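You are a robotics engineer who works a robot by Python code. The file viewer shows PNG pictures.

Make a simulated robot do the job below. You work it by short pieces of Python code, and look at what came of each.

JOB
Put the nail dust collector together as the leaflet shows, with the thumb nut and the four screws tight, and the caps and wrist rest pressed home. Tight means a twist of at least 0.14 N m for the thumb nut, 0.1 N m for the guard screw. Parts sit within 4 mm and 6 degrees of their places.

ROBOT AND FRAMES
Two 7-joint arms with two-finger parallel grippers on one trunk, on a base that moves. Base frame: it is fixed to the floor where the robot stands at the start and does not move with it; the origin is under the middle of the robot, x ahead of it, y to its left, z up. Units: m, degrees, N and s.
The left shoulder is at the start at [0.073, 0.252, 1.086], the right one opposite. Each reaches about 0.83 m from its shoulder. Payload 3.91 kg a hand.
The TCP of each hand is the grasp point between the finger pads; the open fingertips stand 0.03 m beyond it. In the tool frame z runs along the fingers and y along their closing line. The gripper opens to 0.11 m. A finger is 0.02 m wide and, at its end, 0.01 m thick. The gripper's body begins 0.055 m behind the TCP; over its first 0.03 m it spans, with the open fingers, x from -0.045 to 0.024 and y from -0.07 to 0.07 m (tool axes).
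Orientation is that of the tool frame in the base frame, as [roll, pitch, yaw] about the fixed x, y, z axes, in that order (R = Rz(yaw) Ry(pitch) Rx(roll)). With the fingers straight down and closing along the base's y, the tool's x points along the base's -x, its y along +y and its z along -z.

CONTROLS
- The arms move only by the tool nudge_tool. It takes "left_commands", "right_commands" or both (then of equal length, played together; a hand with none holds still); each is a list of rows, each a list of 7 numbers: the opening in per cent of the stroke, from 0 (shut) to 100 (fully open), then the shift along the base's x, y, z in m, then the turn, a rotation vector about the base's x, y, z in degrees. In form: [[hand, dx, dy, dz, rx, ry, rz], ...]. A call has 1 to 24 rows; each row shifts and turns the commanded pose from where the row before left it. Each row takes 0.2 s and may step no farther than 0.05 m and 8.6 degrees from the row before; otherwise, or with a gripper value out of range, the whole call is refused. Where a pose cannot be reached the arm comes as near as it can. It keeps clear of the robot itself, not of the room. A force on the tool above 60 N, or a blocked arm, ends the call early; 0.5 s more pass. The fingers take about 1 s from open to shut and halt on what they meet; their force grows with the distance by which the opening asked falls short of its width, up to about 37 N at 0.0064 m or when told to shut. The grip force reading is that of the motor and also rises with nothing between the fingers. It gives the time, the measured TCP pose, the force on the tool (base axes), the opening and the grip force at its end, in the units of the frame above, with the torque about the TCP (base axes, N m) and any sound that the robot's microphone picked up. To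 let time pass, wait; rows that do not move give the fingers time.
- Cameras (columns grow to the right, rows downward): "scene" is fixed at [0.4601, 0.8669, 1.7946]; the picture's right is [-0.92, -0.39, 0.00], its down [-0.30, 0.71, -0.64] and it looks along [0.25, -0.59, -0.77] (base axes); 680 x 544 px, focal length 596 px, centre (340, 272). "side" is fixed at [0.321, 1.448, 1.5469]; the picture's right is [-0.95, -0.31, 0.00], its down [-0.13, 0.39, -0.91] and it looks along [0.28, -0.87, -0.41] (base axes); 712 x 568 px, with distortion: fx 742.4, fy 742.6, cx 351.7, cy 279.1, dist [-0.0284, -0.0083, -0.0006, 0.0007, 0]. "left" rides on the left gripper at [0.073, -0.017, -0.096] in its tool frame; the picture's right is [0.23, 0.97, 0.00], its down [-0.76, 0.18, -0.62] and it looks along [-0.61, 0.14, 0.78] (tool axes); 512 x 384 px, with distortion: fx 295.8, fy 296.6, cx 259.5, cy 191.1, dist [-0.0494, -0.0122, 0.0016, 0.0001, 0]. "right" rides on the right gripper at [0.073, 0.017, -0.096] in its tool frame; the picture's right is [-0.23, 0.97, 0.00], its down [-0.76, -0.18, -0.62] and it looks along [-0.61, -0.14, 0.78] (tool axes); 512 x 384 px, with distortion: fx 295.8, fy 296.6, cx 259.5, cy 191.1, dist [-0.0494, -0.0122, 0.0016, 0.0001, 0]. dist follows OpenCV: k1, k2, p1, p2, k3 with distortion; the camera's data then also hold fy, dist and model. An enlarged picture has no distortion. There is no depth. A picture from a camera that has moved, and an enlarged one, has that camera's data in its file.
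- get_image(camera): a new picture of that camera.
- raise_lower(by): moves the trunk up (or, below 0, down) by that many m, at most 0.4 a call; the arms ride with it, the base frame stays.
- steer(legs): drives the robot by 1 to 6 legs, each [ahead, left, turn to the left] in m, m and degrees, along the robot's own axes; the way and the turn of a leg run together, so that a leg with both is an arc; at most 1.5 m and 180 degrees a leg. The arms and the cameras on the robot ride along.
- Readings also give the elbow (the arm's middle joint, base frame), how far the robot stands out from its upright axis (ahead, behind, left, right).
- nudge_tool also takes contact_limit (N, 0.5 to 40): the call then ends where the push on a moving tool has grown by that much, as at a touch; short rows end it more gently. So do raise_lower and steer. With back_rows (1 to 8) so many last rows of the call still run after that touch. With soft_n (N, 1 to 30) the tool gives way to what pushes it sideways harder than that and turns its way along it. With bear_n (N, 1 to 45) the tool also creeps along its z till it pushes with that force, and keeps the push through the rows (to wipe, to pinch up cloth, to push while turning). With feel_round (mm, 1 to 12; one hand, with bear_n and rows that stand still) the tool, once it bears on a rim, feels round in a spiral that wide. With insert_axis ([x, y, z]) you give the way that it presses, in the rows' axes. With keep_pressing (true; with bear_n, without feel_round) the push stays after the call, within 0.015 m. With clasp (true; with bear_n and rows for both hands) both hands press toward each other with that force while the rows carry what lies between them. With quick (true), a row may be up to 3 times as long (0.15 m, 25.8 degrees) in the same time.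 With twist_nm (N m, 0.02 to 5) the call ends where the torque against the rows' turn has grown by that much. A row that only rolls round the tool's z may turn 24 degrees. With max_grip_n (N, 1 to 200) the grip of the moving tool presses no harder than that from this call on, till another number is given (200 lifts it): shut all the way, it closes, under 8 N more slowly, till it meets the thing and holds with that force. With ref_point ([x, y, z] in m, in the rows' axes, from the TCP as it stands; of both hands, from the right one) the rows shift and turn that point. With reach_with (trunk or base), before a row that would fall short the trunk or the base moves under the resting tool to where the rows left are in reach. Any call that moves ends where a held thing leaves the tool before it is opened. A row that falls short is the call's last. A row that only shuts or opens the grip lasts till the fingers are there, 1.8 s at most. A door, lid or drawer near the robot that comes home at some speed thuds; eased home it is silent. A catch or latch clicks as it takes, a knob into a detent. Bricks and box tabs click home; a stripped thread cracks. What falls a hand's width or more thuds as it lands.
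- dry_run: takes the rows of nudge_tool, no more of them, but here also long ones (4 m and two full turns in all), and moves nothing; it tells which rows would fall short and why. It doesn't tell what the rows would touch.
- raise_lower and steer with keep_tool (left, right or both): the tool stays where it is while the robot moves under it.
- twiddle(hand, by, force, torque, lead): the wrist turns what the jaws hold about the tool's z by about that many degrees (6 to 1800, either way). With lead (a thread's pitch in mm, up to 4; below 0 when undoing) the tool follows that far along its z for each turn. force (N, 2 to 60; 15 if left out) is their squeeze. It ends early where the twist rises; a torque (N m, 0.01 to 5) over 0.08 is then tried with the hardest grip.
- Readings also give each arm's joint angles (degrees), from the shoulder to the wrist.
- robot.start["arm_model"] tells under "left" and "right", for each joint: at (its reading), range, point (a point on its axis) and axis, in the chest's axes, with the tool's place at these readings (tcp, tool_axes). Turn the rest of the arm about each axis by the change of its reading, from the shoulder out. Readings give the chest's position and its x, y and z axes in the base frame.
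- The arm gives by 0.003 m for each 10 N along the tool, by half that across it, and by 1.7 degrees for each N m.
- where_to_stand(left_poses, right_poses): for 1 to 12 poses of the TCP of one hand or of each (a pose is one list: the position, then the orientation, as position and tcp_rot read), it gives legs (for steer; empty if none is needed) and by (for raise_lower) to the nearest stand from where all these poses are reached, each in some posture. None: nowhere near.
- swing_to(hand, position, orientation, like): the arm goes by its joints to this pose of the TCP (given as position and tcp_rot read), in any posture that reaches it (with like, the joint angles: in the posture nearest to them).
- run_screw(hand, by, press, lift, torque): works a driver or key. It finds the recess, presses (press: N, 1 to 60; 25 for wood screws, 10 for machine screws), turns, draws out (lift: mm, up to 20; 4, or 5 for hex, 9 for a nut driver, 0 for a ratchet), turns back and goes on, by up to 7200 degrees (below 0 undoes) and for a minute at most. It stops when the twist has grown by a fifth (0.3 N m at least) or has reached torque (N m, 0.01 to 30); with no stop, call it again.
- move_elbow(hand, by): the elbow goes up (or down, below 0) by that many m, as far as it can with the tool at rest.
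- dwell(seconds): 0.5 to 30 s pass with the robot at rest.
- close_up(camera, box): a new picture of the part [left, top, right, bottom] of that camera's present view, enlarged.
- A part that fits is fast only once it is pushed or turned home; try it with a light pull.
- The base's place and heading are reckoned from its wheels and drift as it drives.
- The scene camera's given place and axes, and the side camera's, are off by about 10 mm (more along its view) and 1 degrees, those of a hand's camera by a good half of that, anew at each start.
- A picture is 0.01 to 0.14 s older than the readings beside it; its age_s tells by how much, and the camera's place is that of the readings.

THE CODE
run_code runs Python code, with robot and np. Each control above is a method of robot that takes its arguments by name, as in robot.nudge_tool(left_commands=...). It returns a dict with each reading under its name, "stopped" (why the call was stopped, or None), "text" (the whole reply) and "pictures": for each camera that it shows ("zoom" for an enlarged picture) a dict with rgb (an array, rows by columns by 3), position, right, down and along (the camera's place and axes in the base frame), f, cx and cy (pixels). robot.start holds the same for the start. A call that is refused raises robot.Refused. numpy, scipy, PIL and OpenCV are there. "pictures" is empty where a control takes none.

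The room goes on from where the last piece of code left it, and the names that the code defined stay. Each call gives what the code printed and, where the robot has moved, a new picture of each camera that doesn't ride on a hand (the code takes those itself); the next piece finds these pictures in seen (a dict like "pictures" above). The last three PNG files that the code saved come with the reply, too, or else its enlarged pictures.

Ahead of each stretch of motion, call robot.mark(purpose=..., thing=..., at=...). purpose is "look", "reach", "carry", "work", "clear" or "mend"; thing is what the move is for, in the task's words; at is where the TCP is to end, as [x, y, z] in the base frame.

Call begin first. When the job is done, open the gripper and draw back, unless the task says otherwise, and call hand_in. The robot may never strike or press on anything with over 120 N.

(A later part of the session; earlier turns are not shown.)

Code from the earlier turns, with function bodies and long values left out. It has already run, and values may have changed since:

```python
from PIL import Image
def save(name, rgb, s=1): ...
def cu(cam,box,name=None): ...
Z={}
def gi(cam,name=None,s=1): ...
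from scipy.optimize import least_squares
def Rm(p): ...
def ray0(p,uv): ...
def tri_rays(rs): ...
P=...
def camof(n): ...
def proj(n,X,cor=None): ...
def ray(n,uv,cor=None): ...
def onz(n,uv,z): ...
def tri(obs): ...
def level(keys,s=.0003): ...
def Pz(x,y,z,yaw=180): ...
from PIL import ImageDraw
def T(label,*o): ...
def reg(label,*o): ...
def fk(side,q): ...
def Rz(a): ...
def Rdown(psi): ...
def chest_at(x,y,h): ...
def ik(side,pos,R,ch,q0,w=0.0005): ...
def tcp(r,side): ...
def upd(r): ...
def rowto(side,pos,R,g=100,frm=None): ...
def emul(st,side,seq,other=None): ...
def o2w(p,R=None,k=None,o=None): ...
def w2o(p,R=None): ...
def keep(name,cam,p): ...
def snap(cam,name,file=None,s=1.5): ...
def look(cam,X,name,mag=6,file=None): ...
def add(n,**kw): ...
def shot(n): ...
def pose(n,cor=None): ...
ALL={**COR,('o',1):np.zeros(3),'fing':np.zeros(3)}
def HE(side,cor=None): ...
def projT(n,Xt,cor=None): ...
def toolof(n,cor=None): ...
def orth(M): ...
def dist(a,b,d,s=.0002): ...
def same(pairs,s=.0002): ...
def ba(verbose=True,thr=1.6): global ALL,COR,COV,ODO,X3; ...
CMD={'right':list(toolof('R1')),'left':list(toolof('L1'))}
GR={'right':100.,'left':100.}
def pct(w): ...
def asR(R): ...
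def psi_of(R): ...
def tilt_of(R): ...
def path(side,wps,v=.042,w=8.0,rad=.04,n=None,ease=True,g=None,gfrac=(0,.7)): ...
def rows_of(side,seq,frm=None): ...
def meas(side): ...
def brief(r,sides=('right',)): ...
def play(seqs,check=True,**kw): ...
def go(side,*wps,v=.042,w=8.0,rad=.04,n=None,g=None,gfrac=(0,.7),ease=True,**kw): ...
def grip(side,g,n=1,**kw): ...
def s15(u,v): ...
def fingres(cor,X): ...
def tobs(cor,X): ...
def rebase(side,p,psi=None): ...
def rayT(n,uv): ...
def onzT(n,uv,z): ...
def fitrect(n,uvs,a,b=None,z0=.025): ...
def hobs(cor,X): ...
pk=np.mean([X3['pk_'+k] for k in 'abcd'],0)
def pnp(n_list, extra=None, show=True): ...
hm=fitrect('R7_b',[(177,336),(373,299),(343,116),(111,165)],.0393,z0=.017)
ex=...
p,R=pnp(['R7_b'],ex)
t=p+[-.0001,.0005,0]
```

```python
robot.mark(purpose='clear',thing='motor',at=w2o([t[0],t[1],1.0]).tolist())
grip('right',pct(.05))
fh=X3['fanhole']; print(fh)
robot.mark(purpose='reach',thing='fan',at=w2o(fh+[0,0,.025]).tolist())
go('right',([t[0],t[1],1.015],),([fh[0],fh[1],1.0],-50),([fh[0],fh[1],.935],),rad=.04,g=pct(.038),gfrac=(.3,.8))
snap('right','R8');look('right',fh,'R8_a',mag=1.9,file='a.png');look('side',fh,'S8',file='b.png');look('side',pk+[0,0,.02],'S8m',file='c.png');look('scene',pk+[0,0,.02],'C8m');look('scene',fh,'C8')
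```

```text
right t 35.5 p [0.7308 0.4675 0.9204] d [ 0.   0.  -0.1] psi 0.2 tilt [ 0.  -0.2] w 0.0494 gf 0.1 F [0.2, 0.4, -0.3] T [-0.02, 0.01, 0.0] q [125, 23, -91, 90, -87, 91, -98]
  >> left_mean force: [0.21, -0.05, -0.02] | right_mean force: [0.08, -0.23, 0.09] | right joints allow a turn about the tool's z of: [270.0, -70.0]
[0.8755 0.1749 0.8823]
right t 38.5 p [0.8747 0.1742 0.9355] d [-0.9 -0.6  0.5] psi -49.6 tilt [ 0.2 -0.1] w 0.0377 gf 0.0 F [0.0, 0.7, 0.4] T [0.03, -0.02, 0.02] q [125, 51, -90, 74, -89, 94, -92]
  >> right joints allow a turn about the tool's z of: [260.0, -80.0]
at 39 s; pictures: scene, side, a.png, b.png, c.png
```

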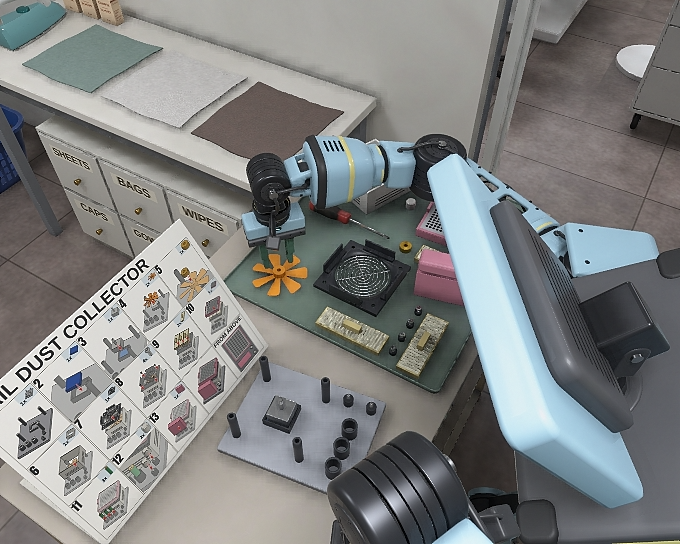

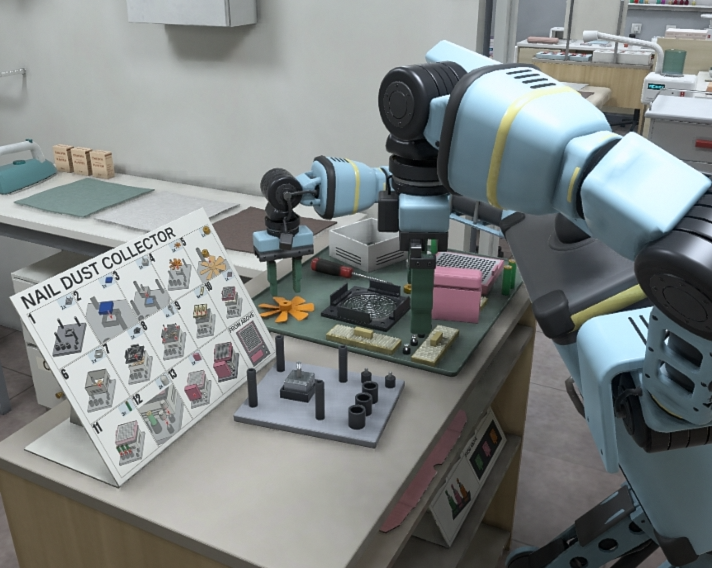

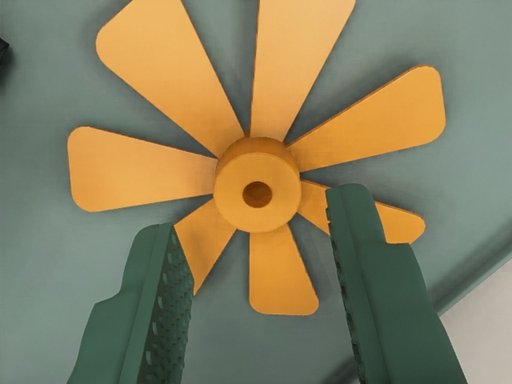

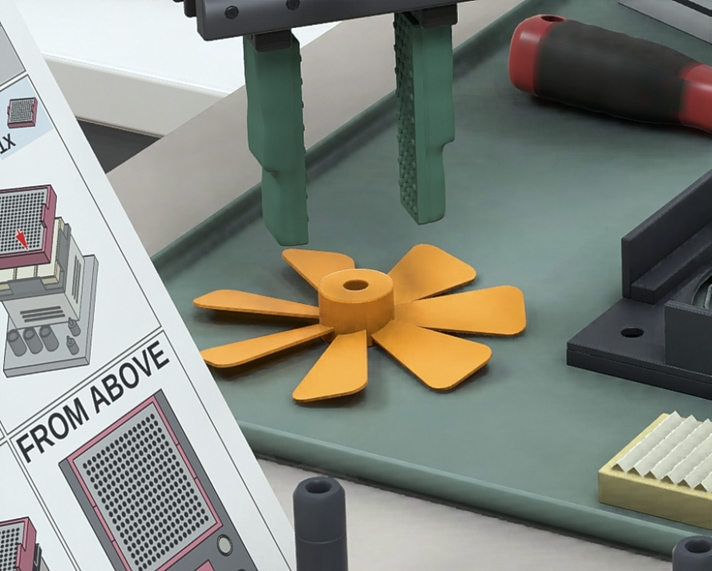

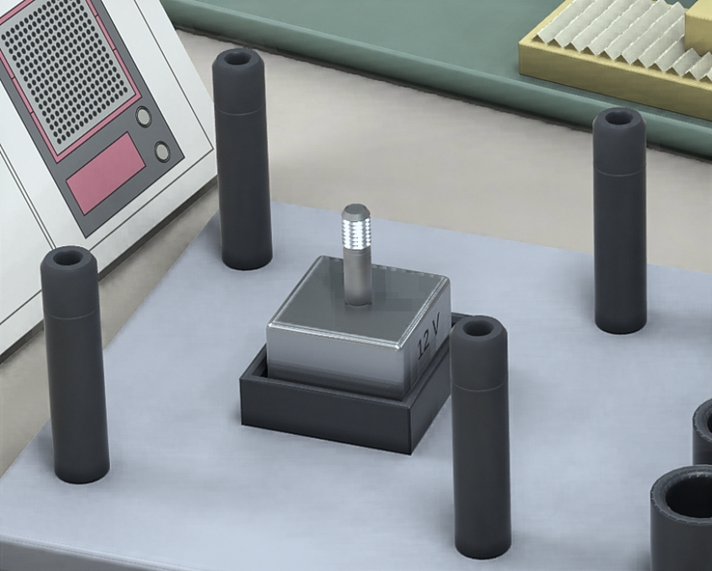

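```python
save('a.png',Z['C8m']['rgb'])
add('R8_a',fanhole=(257.5,194.5)); add('S8',fanhole=(356,285))
X3['fanhole']=tri(P['fanhole'])[0]; print(tri(P['fanhole']))
p,R=pnp(['R8_a']); print(R.T@(X3['fanhole']-p))
fh=X3['fanhole']
# blade root heights against the hub's wall
def oncyl(n,uv,c,r):
    o,d=ray(n,uv); a=d[:2]@d[:2]; b=2*d[:2]@(o[:2]-c[:2]); cc=(o[:2]-c[:2])@(o[:2]-c[:2])-r*r; return o+d*(-b-np.sqrt(max(b*b-4*a*cc,0)))/(2*a)
print('hub d',np.linalg.norm(onz('S8',(318,286),fh[2])-onz('S8',(394,286),fh[2])),'hole',np.linalg.norm(onz('R8_a',(242,195),fh[2])-onz('R8_a',(273,194),fh[2])))
for uv in[(366,329),(338,335),(390,320),(373,336),(320,322)]: print(oncyl('S8',uv,fh,.0128))
print(onz('S8m',(356,208),.931))
```

```text
(array([0.8754, 0.1755, 0.8825]), [0.0003841330677247332, 0.0003111313704417832, 0.00033891326292524493, 0.00018436114301535405])
res [-0.1  0.1 -0.1  0.1 -0.1 -0.2 -0.3  0.1] 
tool [0.8749 0.175  0.9347] psi -49.74 [ 0.21 -0.13] vs cmd [-0.7  0.1 -0.3]
[0.0003 0.0007 0.0522]
hub d 0.02617551491190059 hole 0.009048273405023911
[0.8678 0.1858 0.8715]
[0.8772 0.1882 0.8689]
[0.8626 0.1766 0.8714]
[0.866  0.1842 0.8683]
[0.8871 0.1808 0.8689]
[0.7293 0.464  0.931 ]
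at 39 s; pictures: a.png
```

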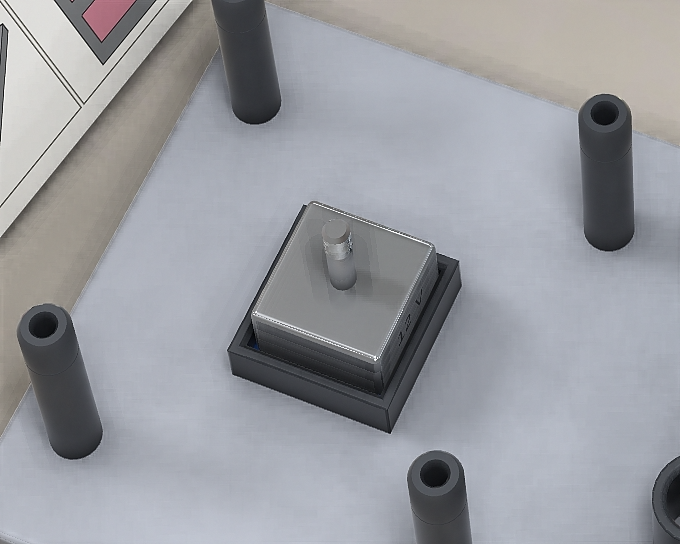

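```python
add('C8m',shaft=(336,231),postB=(604,112),postC=(43,324),postD=(435,472));add('S8m',shaft=(356,208),postA=(238,57),postB=(619,118),postC=(68,257),postD=(478,327))
sh=tri(P['shaft'])[0]; X3['shaft']=sh; print(tri(P['shaft']),[tri([o for o in P['post'+k] if o[0] in('C8m','S8m')])[0]-X3['post'+k] for k in 'BCD'])
rebase('right',p)
go('right',([fh[0],fh[1],.915],),([fh[0],fh[1],.905],),v=.016,g=pct(.036))
grip('right',0,max_grip_n=15)
robot.mark(purpose='carry',thing='fan',at=w2o([sh[0],sh[1],.945]).tolist())
zz=sh[2]+.006+.018+.0225
go('right',([fh[0],fh[1],1.015],),([sh[0],sh[1],1.025],0),([sh[0],sh[1],zz],),rad=.04)
snap('right','R9','a.png');look('right',sh+[0,0,.024],'R9_a',mag=4,file='b.png');look('side',sh+[0,0,.0],'S9',file='c.png');look('scene',sh+[0,0,.01],'C9')
```

```text
(array([0.7274, 0.4683, 0.9338]), [8.362526503671318e-05, 8.362526503672335e-05]) [array([ 0.0002, -0.0002, -0.0003]), array([0.    , 0.0001, 0.0002]), array([ 0.    , -0.    ,  0.0001])]
right t 39.5 p [0.8746 0.176  0.9059] d [-0.8  0.5  0.9] psi -49.6 tilt [ 0.3 -0. ] w 0.0357 gf 0.0 F [-0.3, 0.1, -0.1] T [0.01, 0.03, -0.01] q [122, 51, -90, 74, -90, 90, -92]
  >> right joints allow a turn about the tool's z of: [260.0, -80.0]
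right t 40.7 p [0.8747 0.1759 0.9056] d [-0.7  0.4  0.6] psi -49.6 tilt [ 0.3 -0. ] w 0.025 gf 14.1 F [0.5, 0.5, -0.4] T [0.03, -0.04, 0.01] q [122, 51, -90, 74, -90, 90, -92]
  >> left_mean force: [-0.16, -0.17, 0.01] | right_mean force: [0.05, -0.1, -0.2] | right joints allow a turn about the tool's z of: [260.0, -80.0]
right t 43.8 p [0.7276 0.4687 0.9793] d [ 0.2  0.4 -1. ] psi 0.1 tilt [-0.   0.3] w 0.025 gf 12.9 F [0.3, -0.2, -0.7] T [-0.01, -0.04, -0.03] q [129, 22, -87, 89, -83, 96, -97]
  >> right joints allow a turn about the tool's z of: [270.0, -70.0]
at 44 s; pictures: scene, side, a.png, b.png, c.png
```

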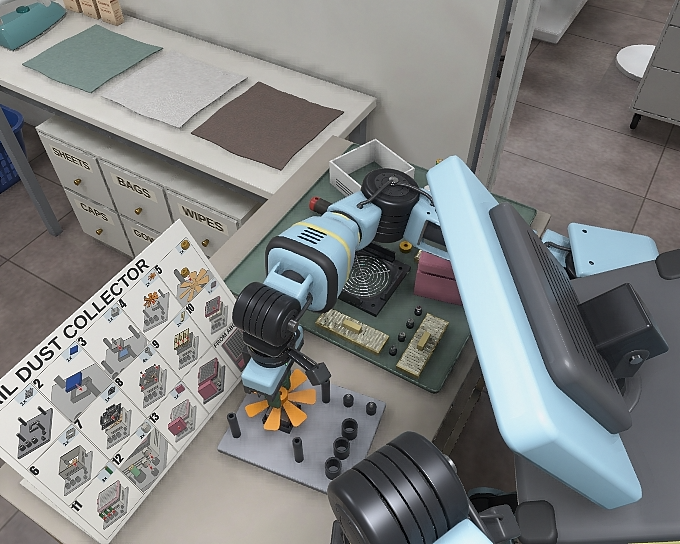

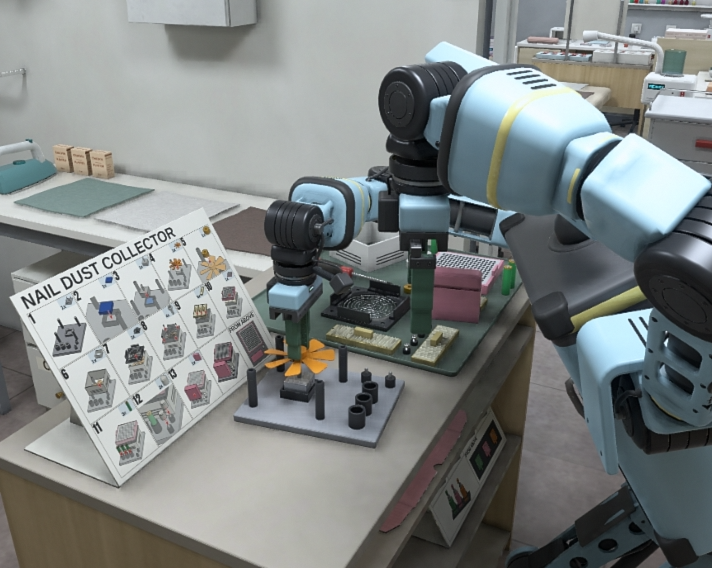

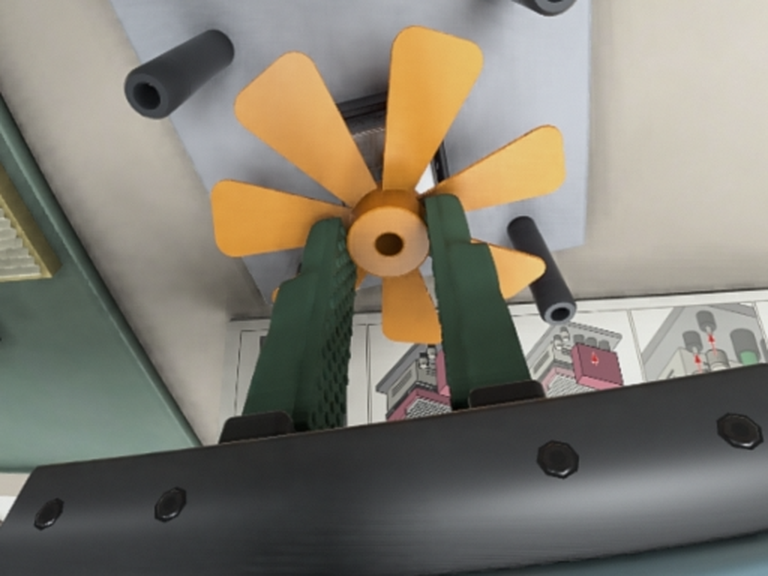

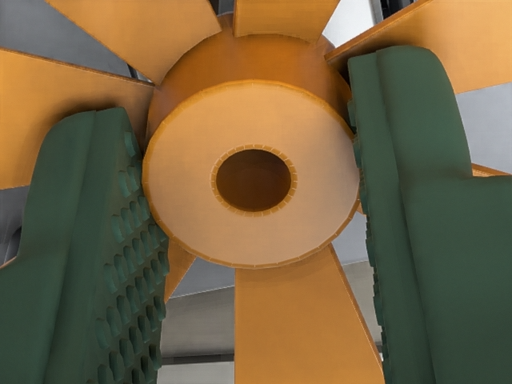

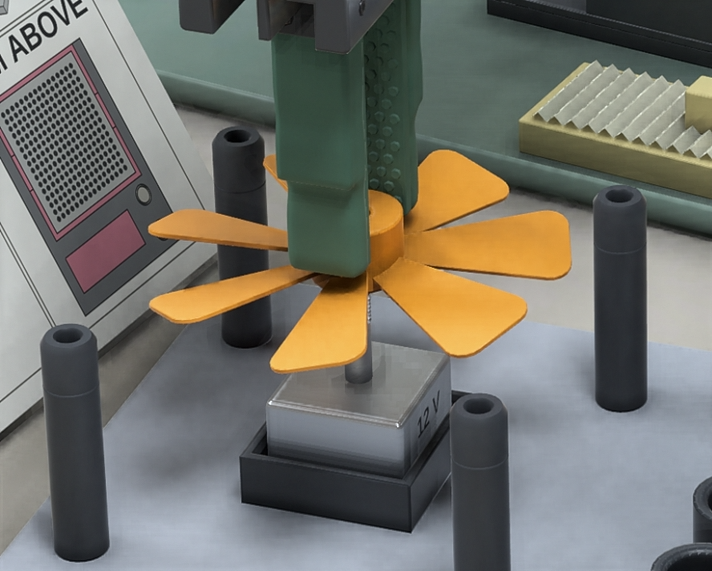

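```python
def ring(c,r,n=48,R=np.eye(3)):
    a=np.linspace(0,2*np.pi,n,endpoint=False); return np.array(c)+(np.c_[np.cos(a),np.sin(a),0*a]*r)@R.T
def overlay(n,curves,file,s=1,col=(255,0,0),tool=False):
    im=Image.fromarray(Z[n]['rgb'].astype(np.uint8)); im=im.resize((im.width*s,im.height*s),Image.LANCZOS); d=ImageDraw.Draw(im)
    for c in curves:
        for u,v in (projT if tool else proj)(n,np.atleast_2d(c)):
            u,v=(u+.5)*s-.5,(v+.5)*s-.5; d.ellipse([u-.8,v-.8,u+.8,v+.8],fill=col)
    im.save(file)
def fitcirc(n,uvs,z=None,r=None,tool=False,z0=None):
    f_=onzT if tool else onz
    def res(x):
        zz=z if z is not None else x[2]; rr=r if r is not None else x[2]
        return [(np.linalg.norm(f_(n,uv,zz)[:2]-x[:2])-rr)*1e3 for uv in uvs]
    zi=z if z is not None else z0
    c=np.mean([f_(n,uv,zi) for uv in uvs],0); o=least_squares(res,[c[0],c[1],zi if z is None else (r or .005)],x_scale=.001)
    out=np.array([o.x[0],o.x[1],z if z is not None else o.x[2]]); print(n,'centre',out,'r',r or o.x[2].round(5),'res',o.fun.round(2)); return out
def montage(names,file,cols=3,w=340):
    ims=[Image.fromarray(Z[n]['rgb'].astype(np.uint8)) for n in names]; h=max(i.height for i in ims); W=max(i.width for i in ims)
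    m=Image.new('RGB',(W*min(cols,len(ims)),h*((len(ims)-1)//cols+1)))
    for i,im in enumerate(ims): m.paste(im,((i%cols)*W,(i//cols)*h))
    m.save(file)
hb=fitcirc('R9_a',[(142,178),(361,172),(250,79),(256,269)],r=.013,tool=True,z0=.023)
print(onzT('R9_a',(254,181),hb[2]),onzT('R9_a',(254,181),.023))
look('right',X3['postB'],'R9_b',mag=6);look('right',X3['postC'],'R9_c',mag=6);montage(['R9_b','R9_c'],'a.png');save('b.png',Z['C9']['rgb'])
```

```text
R9_a centre [-0.0002 -0.0003  0.0236] r 0.013 res [-0.22 -0.23  0.23  0.2 ]
[-0.0004 -0.      0.0236] [-0.0001  0.0001  0.023 ]
at 44 s; pictures: a.png, b.png
```

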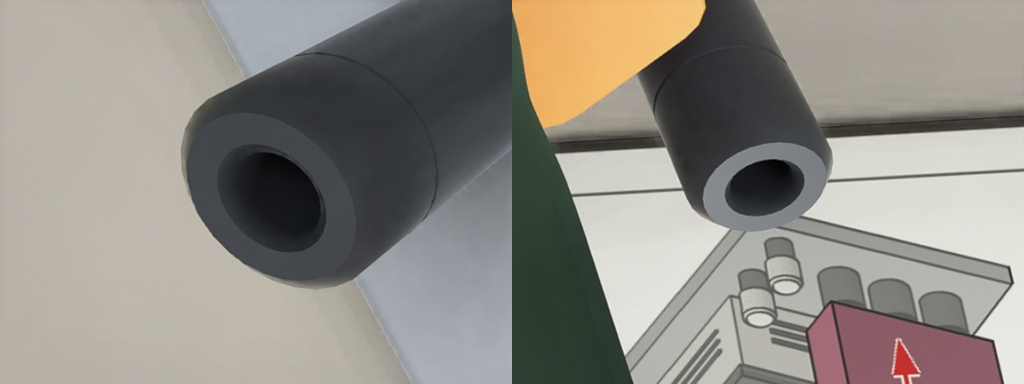

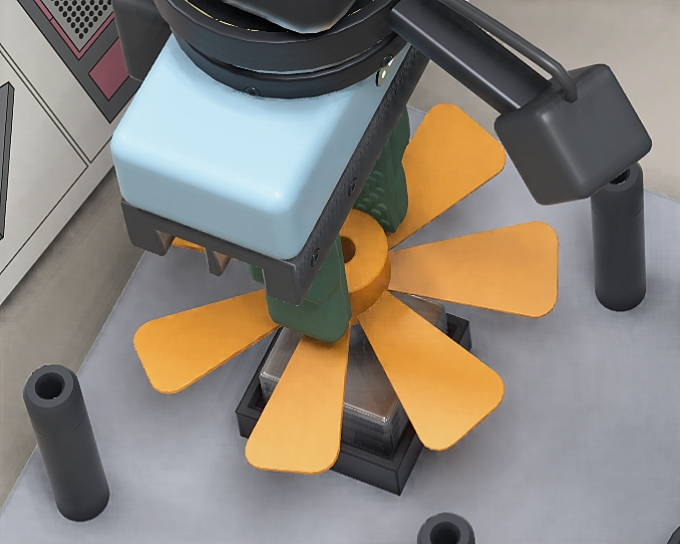

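```python
def pnp(n_list,extra=None,show=True):
    for n in n_list: pose(n)
    s=Z[n_list[0]]['_s']; obs=[(n,k,(u,v),np.hypot(.8,.00025*Z[n]['f']/np.linalg.norm(X3[k]-Z[n]['position']))) for k in P if k in X3 for n,u,v in P[k] if n in n_list]
    def f(x):
        cor={**ALL,s:x}; r=[(proj(n,X3[k],cor)-uv)/sg for n,k,uv,sg in obs]+[x[:3]/np.radians(.12),x[3:]/.0007]
        if extra:
            p,R=toolof(n_list[0],cor); r+=[(proj(n,p+R@Xt,cor)-uv)/1.5 for n,Xt,uv in extra]
        return np.concatenate(r)
    o=least_squares(f,np.zeros(6),x_scale=.001,loss='soft_l1',f_scale=2); ALL[s]=o.x
    p,R=toolof(n_list[0])
    if show: print('res',o.fun.round(1),'\ntool',p,'psi %.2f'%psi_of(R),tilt_of(R).round(2),'vs cmd',((p-CMD[camof(n_list[0])][0])*1e3).round(1))
    return p,R
add('R9_b',postB=(272,198));add('R9_c',postC=(253,187))
hb=np.array([-.0002,0,.0232])
p,R=pnp(['R9_b','R9_c']); c=p+R@hb; print(c,sh)
overlay('S9',[ring(c,.013),ring(c,.0045,16),ring(sh-[0,0,.028],.004,16)],'a.png');overlay('C9',[ring(c,.013),ring(c,.0045,16)],'b.png')
```

```text
res [-0.2 -0.2  0.2  0.4  0.  -0.2 -0.3 -0.4 -0.1  1.1] 
tool [0.7271 0.4681 0.9795] psi -0.05 [0.1  0.21] vs cmd [-0.4 -0.3 -0.8]
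[0.7273 0.4682 0.9563] [0.7274 0.4683 0.9338]
at 44 s; pictures: a.png, b.png
```

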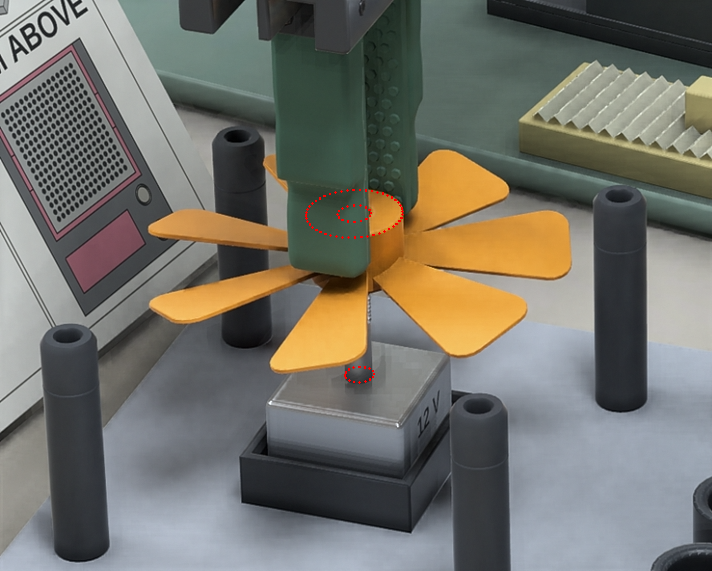

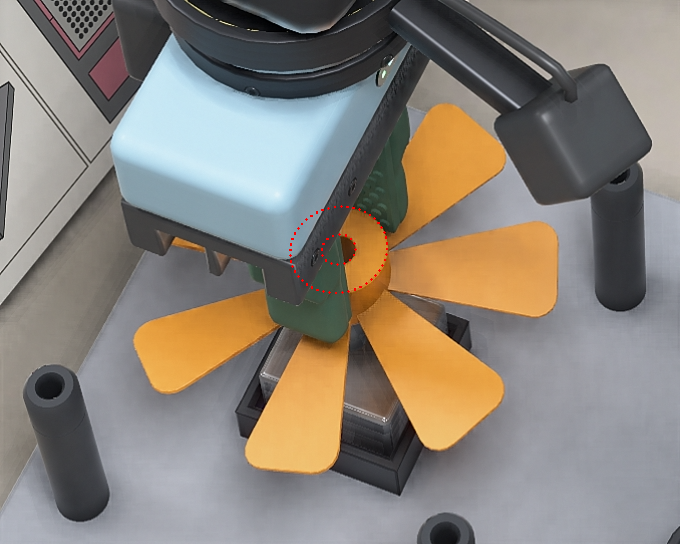

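```python
rebase('right',p); t=p+[.0001,.0001,0]
r=go('right',([t[0],t[1],.943],),v=.005,contact_limit=4)
look('side',sh-[0,0,.01],'S9',file='a.png');look('right',sh-[0,0,.01],'R10',mag=4,file='b.png')
```

```text
right t 46.0 p [0.7288 0.4683 0.9442] d [1.7 0.1 1.2] psi 0.0 tilt [-0.   0.4] w 0.025 gf 13.7 F [-0.8, -0.2, 3.3] T [0.02, 0.04, 0.01] q [127, 23, -90, 90, -84, 92, -97]
  >> right joints allow a turn about the tool's z of: [270.0, -70.0]
at 46 s; pictures: scene, side, a.png, b.png
```

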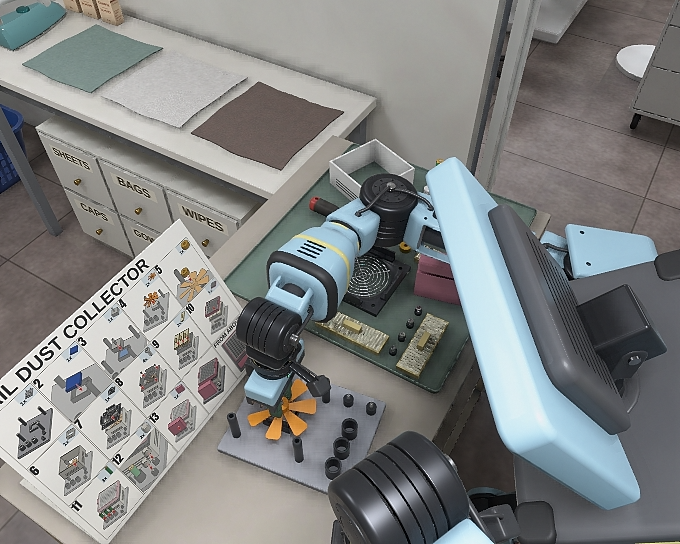

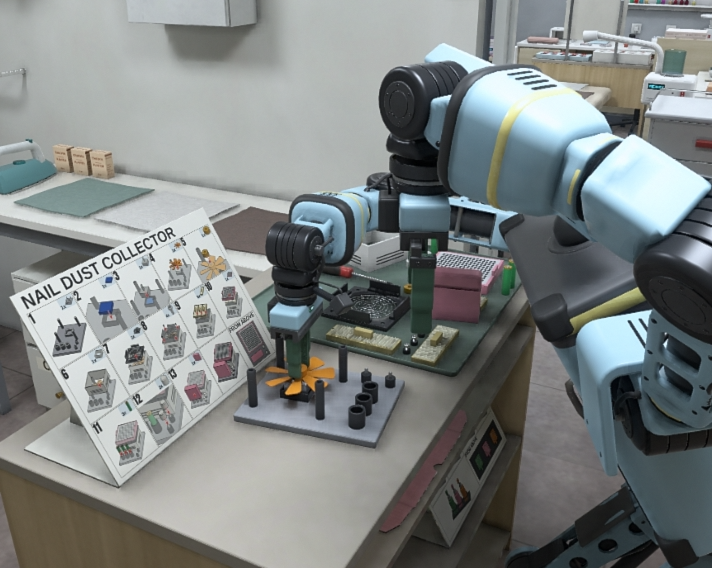

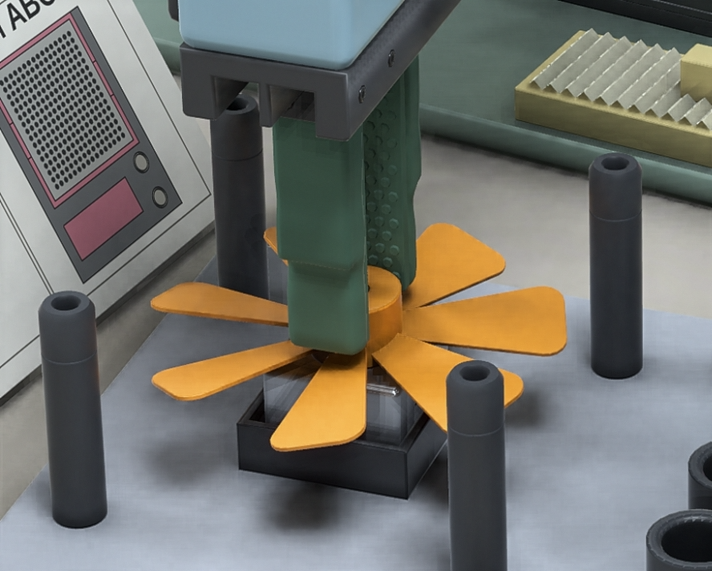

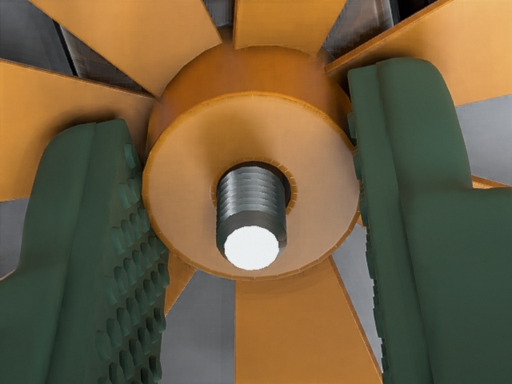

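```python
robot.mark(purpose='clear',thing='fan',at=w2o([t[0],t[1],1.0]).tolist())
grip('right',pct(.034))
nt=X3['nut']; print(nt)
robot.mark(purpose='reach',thing='thumb nut',at=w2o(nt+[0,0,.022]).tolist())
go('right',([t[0],t[1],1.02],),([nt[0]+.01,nt[1],1.02],-90),([nt[0],nt[1],.93],),rad=.04)
snap('right','R11','c.png');look('right',nt,'R11_a',mag=4,file='a.png');look('side',sh-[0,0,.01],'S11m',file='b.png');look('scene',sh-[0,0,.01],'C11m')
```

```text
right t 46.8 p [0.7283 0.4671 0.9444] d [ 1.2 -1.   1.4] psi 0.0 tilt [-0.   0.3] w 0.0359 gf 0.1 F [0.3, 0.3, 0.4] T [0.01, 0.0, -0.02] q [127, 23, -90, 90, -84, 92, -97]
  >> left_mean force: [-0.07, 0.12, 0.19] | right_mean force: [-0.1, 0.02, 0.56] | right joints allow a turn about the tool's z of: [270.0, -70.0]
[0.6543 0.0063 0.8758]
right t 50.6 p [0.6547 0.0046 0.9317] d [ 0.4 -1.7  1.7] psi -89.8 tilt [ 0.4 -0.1] w 0.0344 gf 0.0 F [0.7, -0.1, -0.4] T [0.0, 0.01, 0.0] q [132, 100, -93, 120, -88, 98, -55]
  >> right joints allow a turn about the tool's z of: [220.0, -110.0]
at 51 s; pictures: scene, side, c.png, a.png, b.png
```

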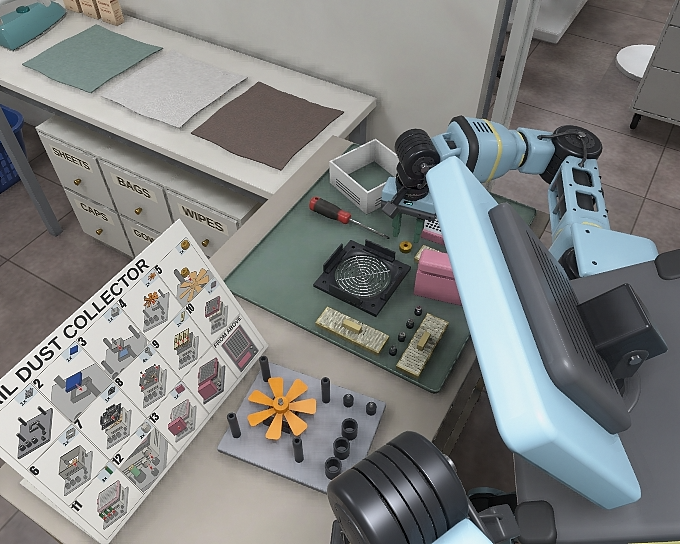

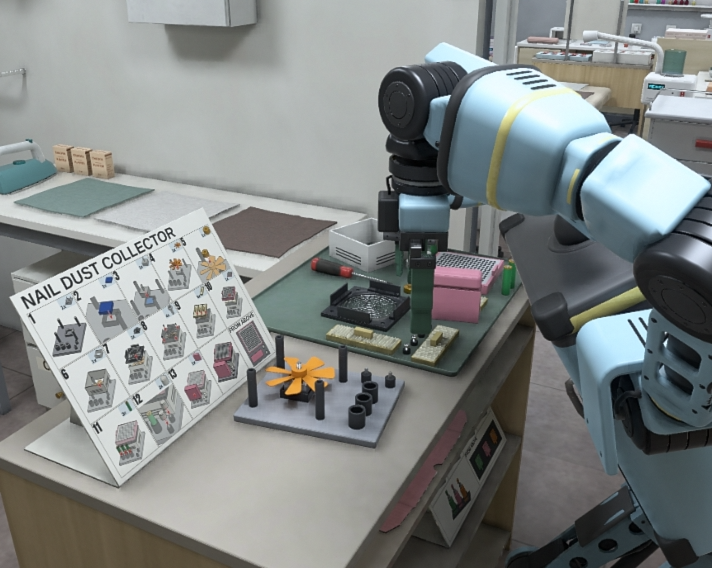

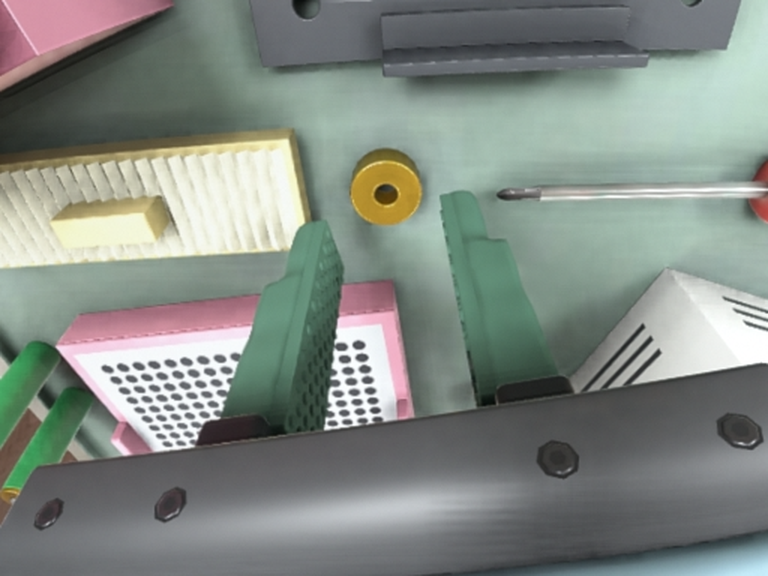

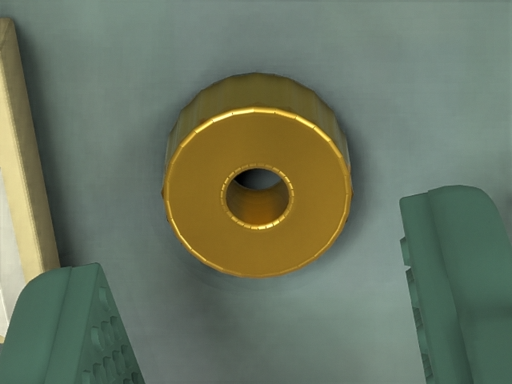

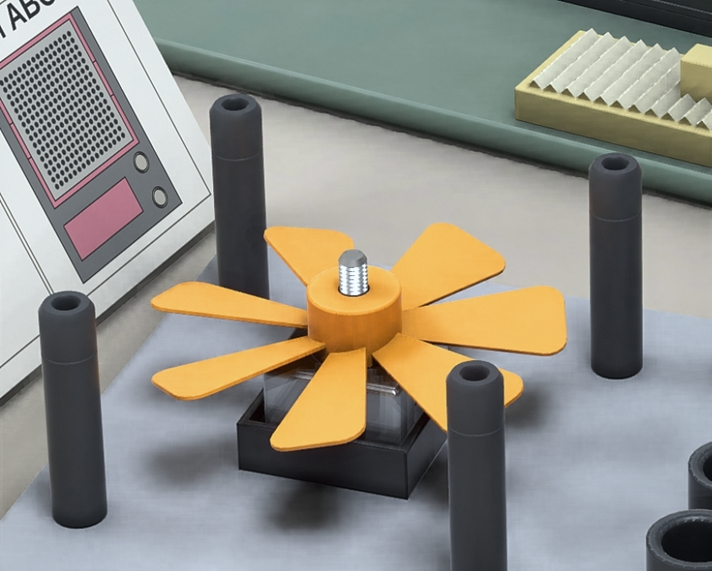

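```python
add('R11_a',nut=(258,197)); add('R11',gr4=s15(56,345),g_b=s15(262,68),g_a=s15(727,49))
add('g1',nut=(565,123));add('g2',nut=(577,186)); P['nut']=[o for o in P['nut'] if o[0]!='R0_a']
print(tri(P['nut'])); X3['nut']=nt=tri(P['nut'])[0]
p,R=pnp(['R11_a','R11']); print(R.T@(nt-p), 'dia',np.linalg.norm(onz('R11_a',(162,195),nt[2])-onz('R11_a',(353,189),nt[2])))
print('nut bottom',oncyl('g2',(577,227),nt,.012),'shaft',onz('S11m',(353,255),sh[2]),'hubtop',oncyl('S11m',(354,318),sh,.013))
rebase('right',p)
go('right',([nt[0],nt[1],.91],),([nt[0],nt[1],nt[2]-.0085+.03],),v=.016)
grip('right',0,max_grip_n=15)
look('right',nt,'R12_a',mag=4,file='a.png')
robot.mark(purpose='carry',thing='thumb nut',at=w2o([sh[0],sh[1],.965]).tolist())
go('right',([nt[0]+.005,nt[1],1.02],),([sh[0],sh[1],1.025],0),([sh[0],sh[1],sh[2]+.005+.0115+.0215],),rad=.04)
snap('right','R13');look('right',sh+[0,0,.016],'R13_a',mag=4,file='a.png');look('side',sh+[0,0,.0],'S13',file='b.png');look('scene',sh+[0,0,.01],'C13')
look('right',X3['postB'],'R13_b',mag=6);look('right',X3['postC'],'R13_c',mag=6);montage(['R13_b','R13_c'],'c.png')
```

```text
(array([0.6544, 0.0061, 0.8758]), [0.0003535499038798111, 0.00025309838811962443, 0.001032051456388179, 0.00048466915493325515, 0.00029289691409981695, 0.0001634915269814922, 0.00026339216430660276])
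res [-0.1  0.3 -0.1  0.1 -0.1  0.6  0.1 -1.8  0.1  0.  -0.7 -0.1  0.4  0.2] 
tool [0.655  0.006  0.9313] psi -89.82 [ 0.33 -0.17] vs cmd [ 0.6 -0.3  1.3]
[ 0.0003 -0.0009  0.0555] dia 0.0263645802661898
nut bottom [0.6513 0.0177 0.8639] shaft [0.7272 0.4692 0.9338] hubtop [0.7228 0.4805 0.9211]
right t 51.7 p [0.6564 0.0047 0.8975] d [ 2.  -1.4  0.2] psi -89.8 tilt [ 0.4 -0.1] w 0.0344 gf 0.1 F [0.0, 0.1, -0.4] T [0.01, 0.02, 0.01] q [128, 100, -96, 121, -91, 91, -55]
  >> right joints allow a turn about the tool's z of: [220.0, -110.0]
right t 52.7 p [0.6566 0.0048 0.8974] d [ 2.2 -1.3  0.1] psi -89.8 tilt [ 0.4 -0.1] w 0.0244 gf 13.5 F [-0.9, 0.3, -0.3] T [-0.02, -0.01, 0.0] q [128, 100, -96, 121, -91, 91, -55]
  >> left_mean force: [0.03, -0.04, 0.07] | right_mean force: [0.23, 0.17, -0.06] | right joints allow a turn about the tool's z of: [220.0, -110.0]
right t 56.5 p [0.7276 0.4693 0.9718] d [0.2 1.  0. ] psi 0.1 tilt [-0.2  0.4] w 0.0243 gf 13.5 F [0.5, 0.1, -0.6] T [0.01, 0.0, 0.03] q [129, 22, -88, 89, -82, 95, -98]
  >> right joints allow a turn about the tool's z of: [270.0, -70.0]
at 57 s; pictures: scene, side, a.png, b.png, c.png
```

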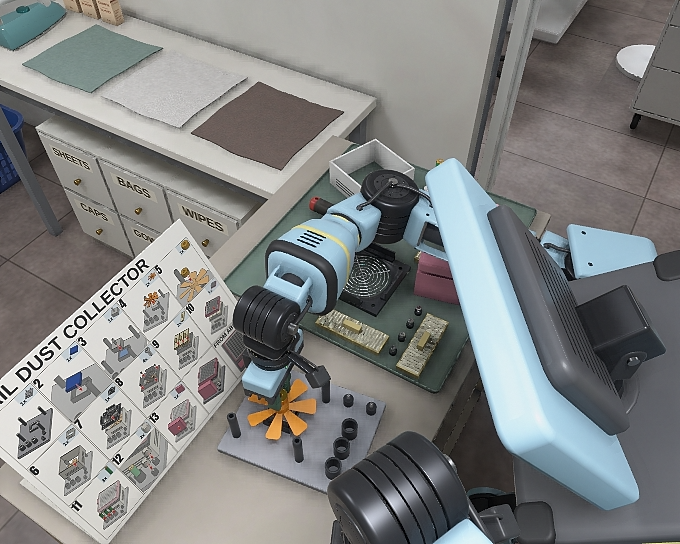

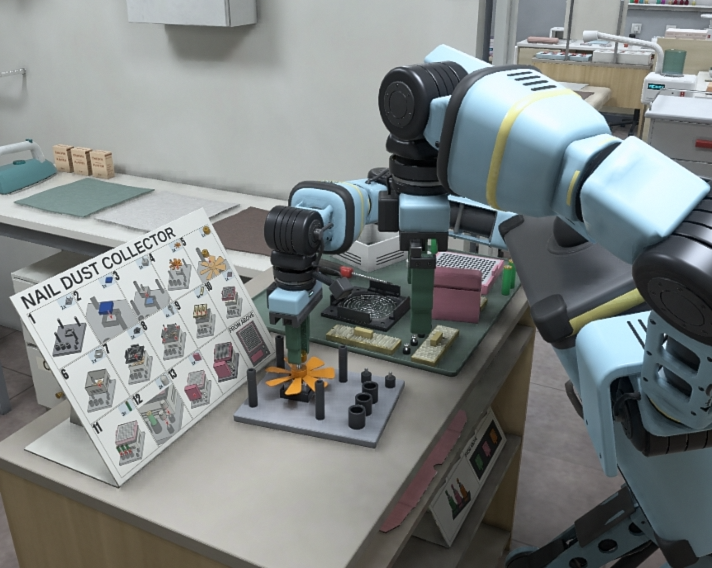

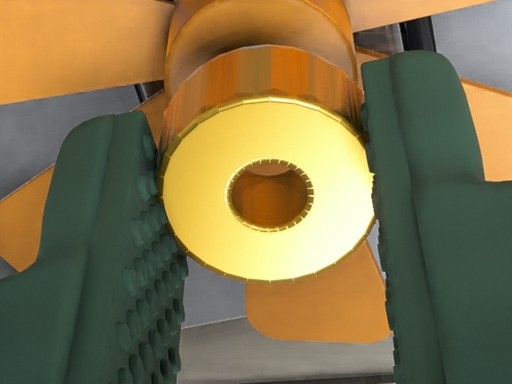

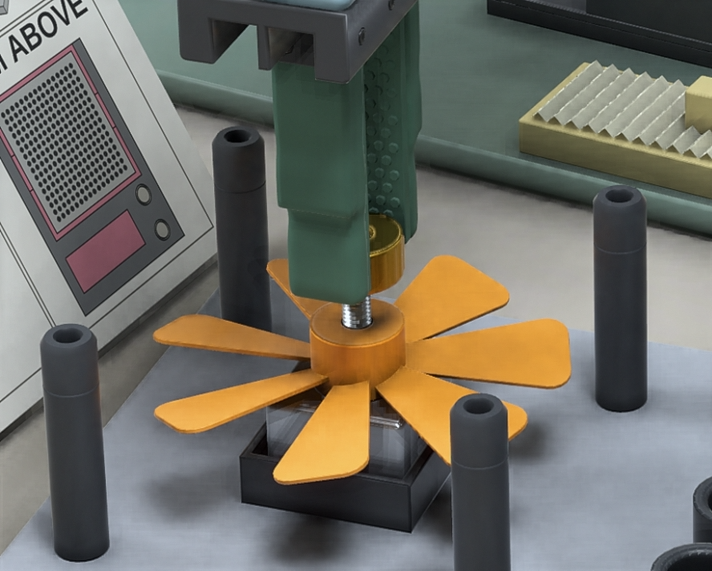

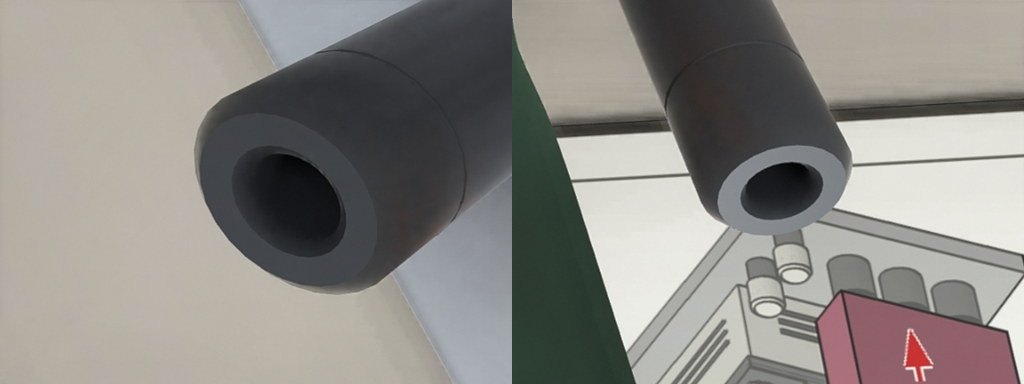

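```python
add('R13_b',postB=(289,202));add('R13_c',postC=(270,191))
hb=fitcirc('R13_a',[(160,190),(379,186),(268,96),(272,284)],r=.013,tool=True,z0=.022)
print(onzT('R13_a',(270,196),hb[2]),onzT('R13_a',(270,196),.0215))
p,R=pnp(['R13_b','R13_c']); hb=onzT('R13_a',(270,196),.5*(hb[2]+.0215)); c=p+R@hb; print(c,sh)
overlay('S13',[ring(c,.013),ring(c-[0,0,.0115],.013),ring(sh-[0,0,.012],.004,16)],'a.png');overlay('C13',[ring(c,.013),ring(c,.0045,16)],'b.png');save('c.png',Z['C11m']['rgb'])
```

```text
R13_a centre [-0.0014 -0.0003  0.0229] r 0.013 res [-0.2  -0.2   0.21  0.18]
[-0.0015 -0.0003  0.0229] [-0.0005 -0.      0.0215]
res [-0.1 -0.2 -0.3  0.1 -0.5  0.2 -0.7 -0.6 -1.8  0. ] 
tool [0.7274 0.4684 0.9711] psi -0.02 [-0.09  0.3 ] vs cmd [-0.   0.1 -0.6]
[0.7284 0.4684 0.9489] [0.7274 0.4683 0.9338]
at 57 s; pictures: a.png, b.png, c.png
```

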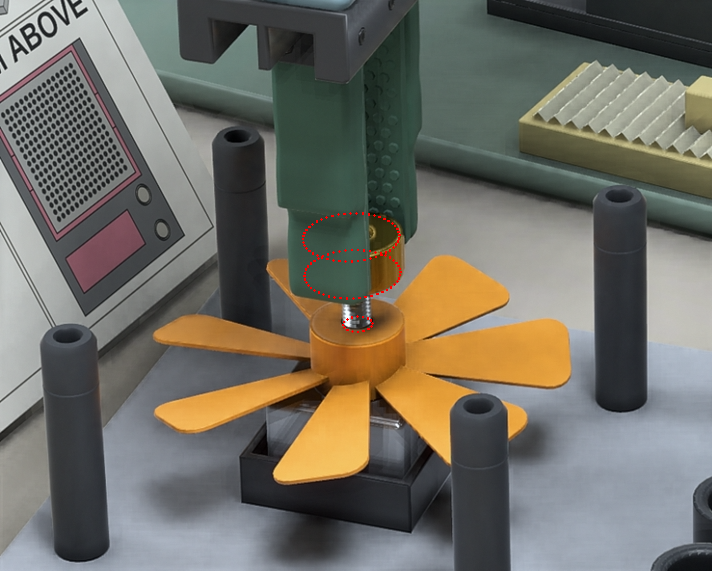

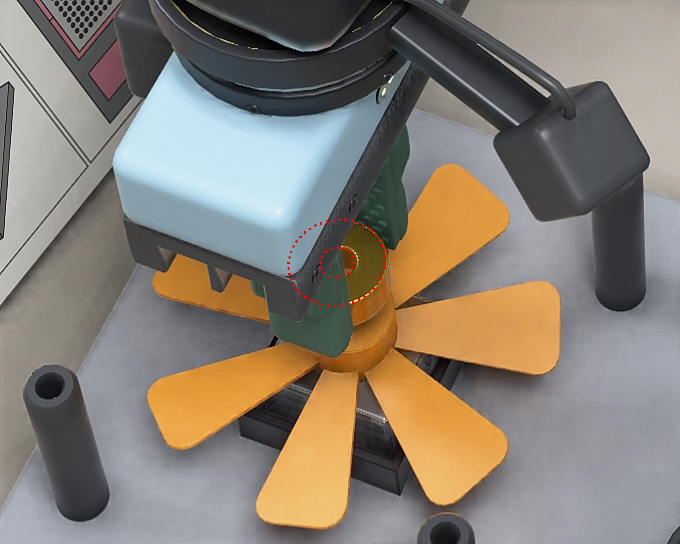

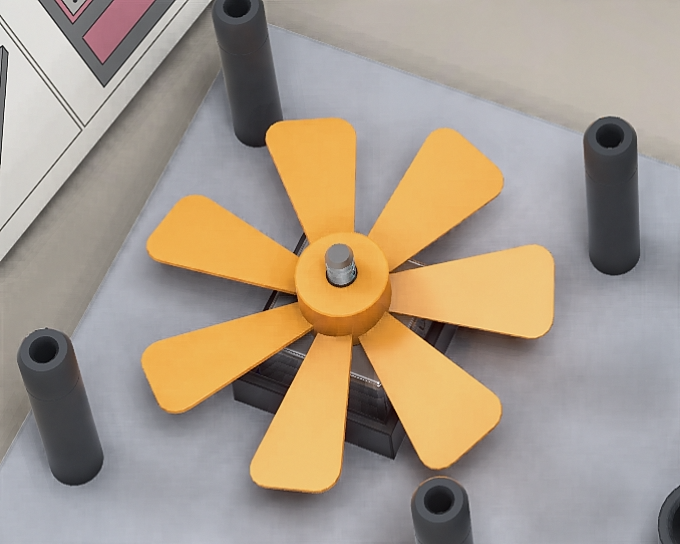

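```python
s2=tri([('C11m',339,254),('S11m',353,255)]); print(s2); sh=.5*(sh+s2[0])
rebase('right',p); c=p+R@[-.0005,0,.0215]; t=p+(sh-c)*[1,1,0]; print(t-p)
r=go('right',([t[0],t[1],.9685],),([t[0],t[1],.953],),v=.003,rad=.001,contact_limit=3)
look('side',sh,'S14',file='a.png');look('right',sh,'R14',mag=4,file='b.png')
```

```text
(array([0.7278, 0.4677, 0.9328]), [2.9919928535342537e-05, 2.991992853543996e-05])
[-0.0003 -0.0005  0.    ]
right t 58.1 p [0.7275 0.4677 0.9622] d [0. 0. 0.] psi 0.0 tilt [-0.1  0.3] w 0.0243 gf 13.5 F [-0.4, -0.2, -2.2] T [-0.01, -0.07, 0.0] q [128, 23, -88, 90, -83, 94, -97]
  >> right joints allow a turn about the tool's z of: [270.0, -70.0] | stopped in row 6 (right hand): the force on the tool changed by as much as was asked; the commanded pose now lies on the row's line, as far along as the tool got
at 58 s; pictures: scene, side, a.png, b.png
```

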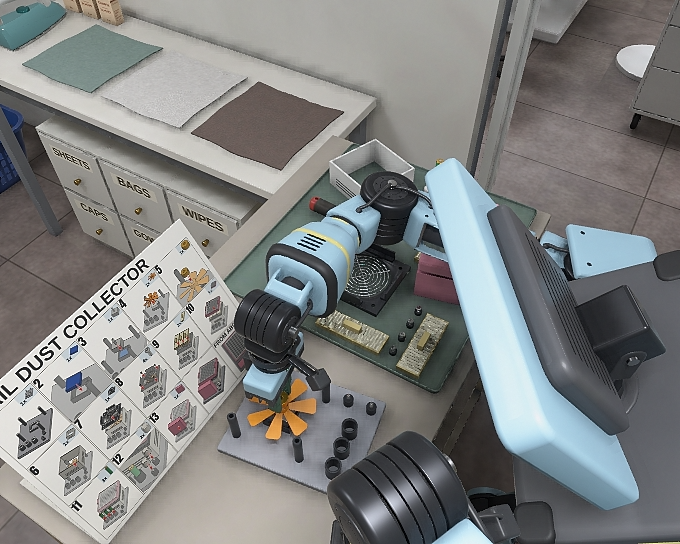

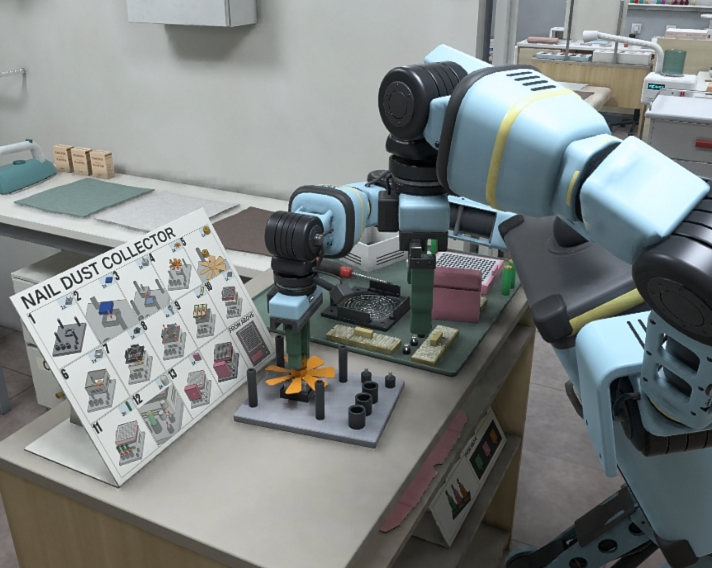

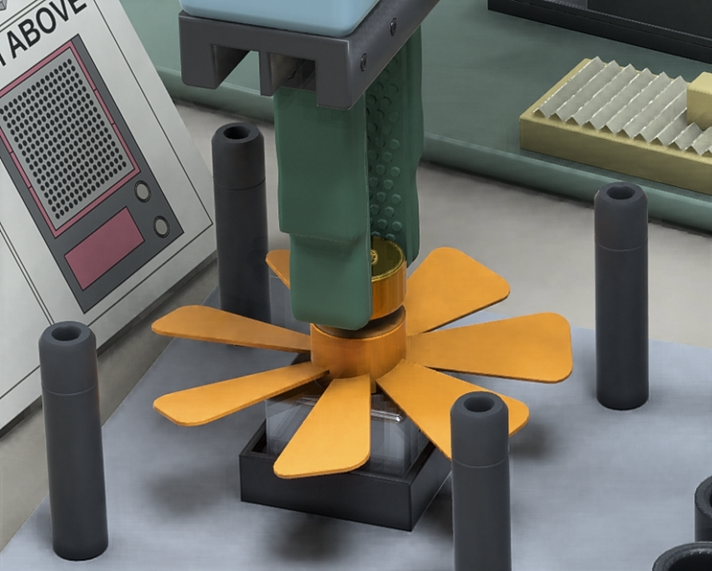

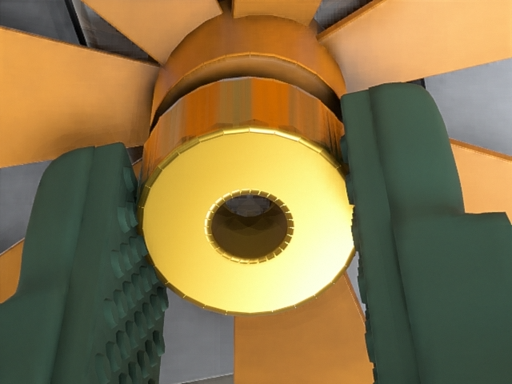

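```python
robot.mark(purpose='work',thing='thumb nut',at=w2o([t[0],t[1],.956]).tolist())
r=upd(robot.twiddle(hand='right',by=1800,force=15,torque=0.2,lead=1.25)); CMD['right']=list(meas('right')); GR['right']=pct(r['right_width']); brief(r)
look('side',sh,'S14',file='a.png');look('right',sh,'R14',mag=4,file='b.png')
```

```text
right t 117.2 p [0.7274 0.4682 0.9592] d [0. 0. 0.] psi 109.8 tilt [ 0.9 -0. ] w 0.0383 gf 0.1 F [0.0, -0.4, -0.1] T [0.0, 0.02, 0.04] q [114, 20, -69, 90, -97, 108, 153]
  >> left_mean force: [-0.03, -0.11, -0.02] | right_mean force: [0.28, -0.04, 0.17] | fingers rolled: 1150.0 | strokes: 7
at 117 s; pictures: scene, side, a.png, b.png
```

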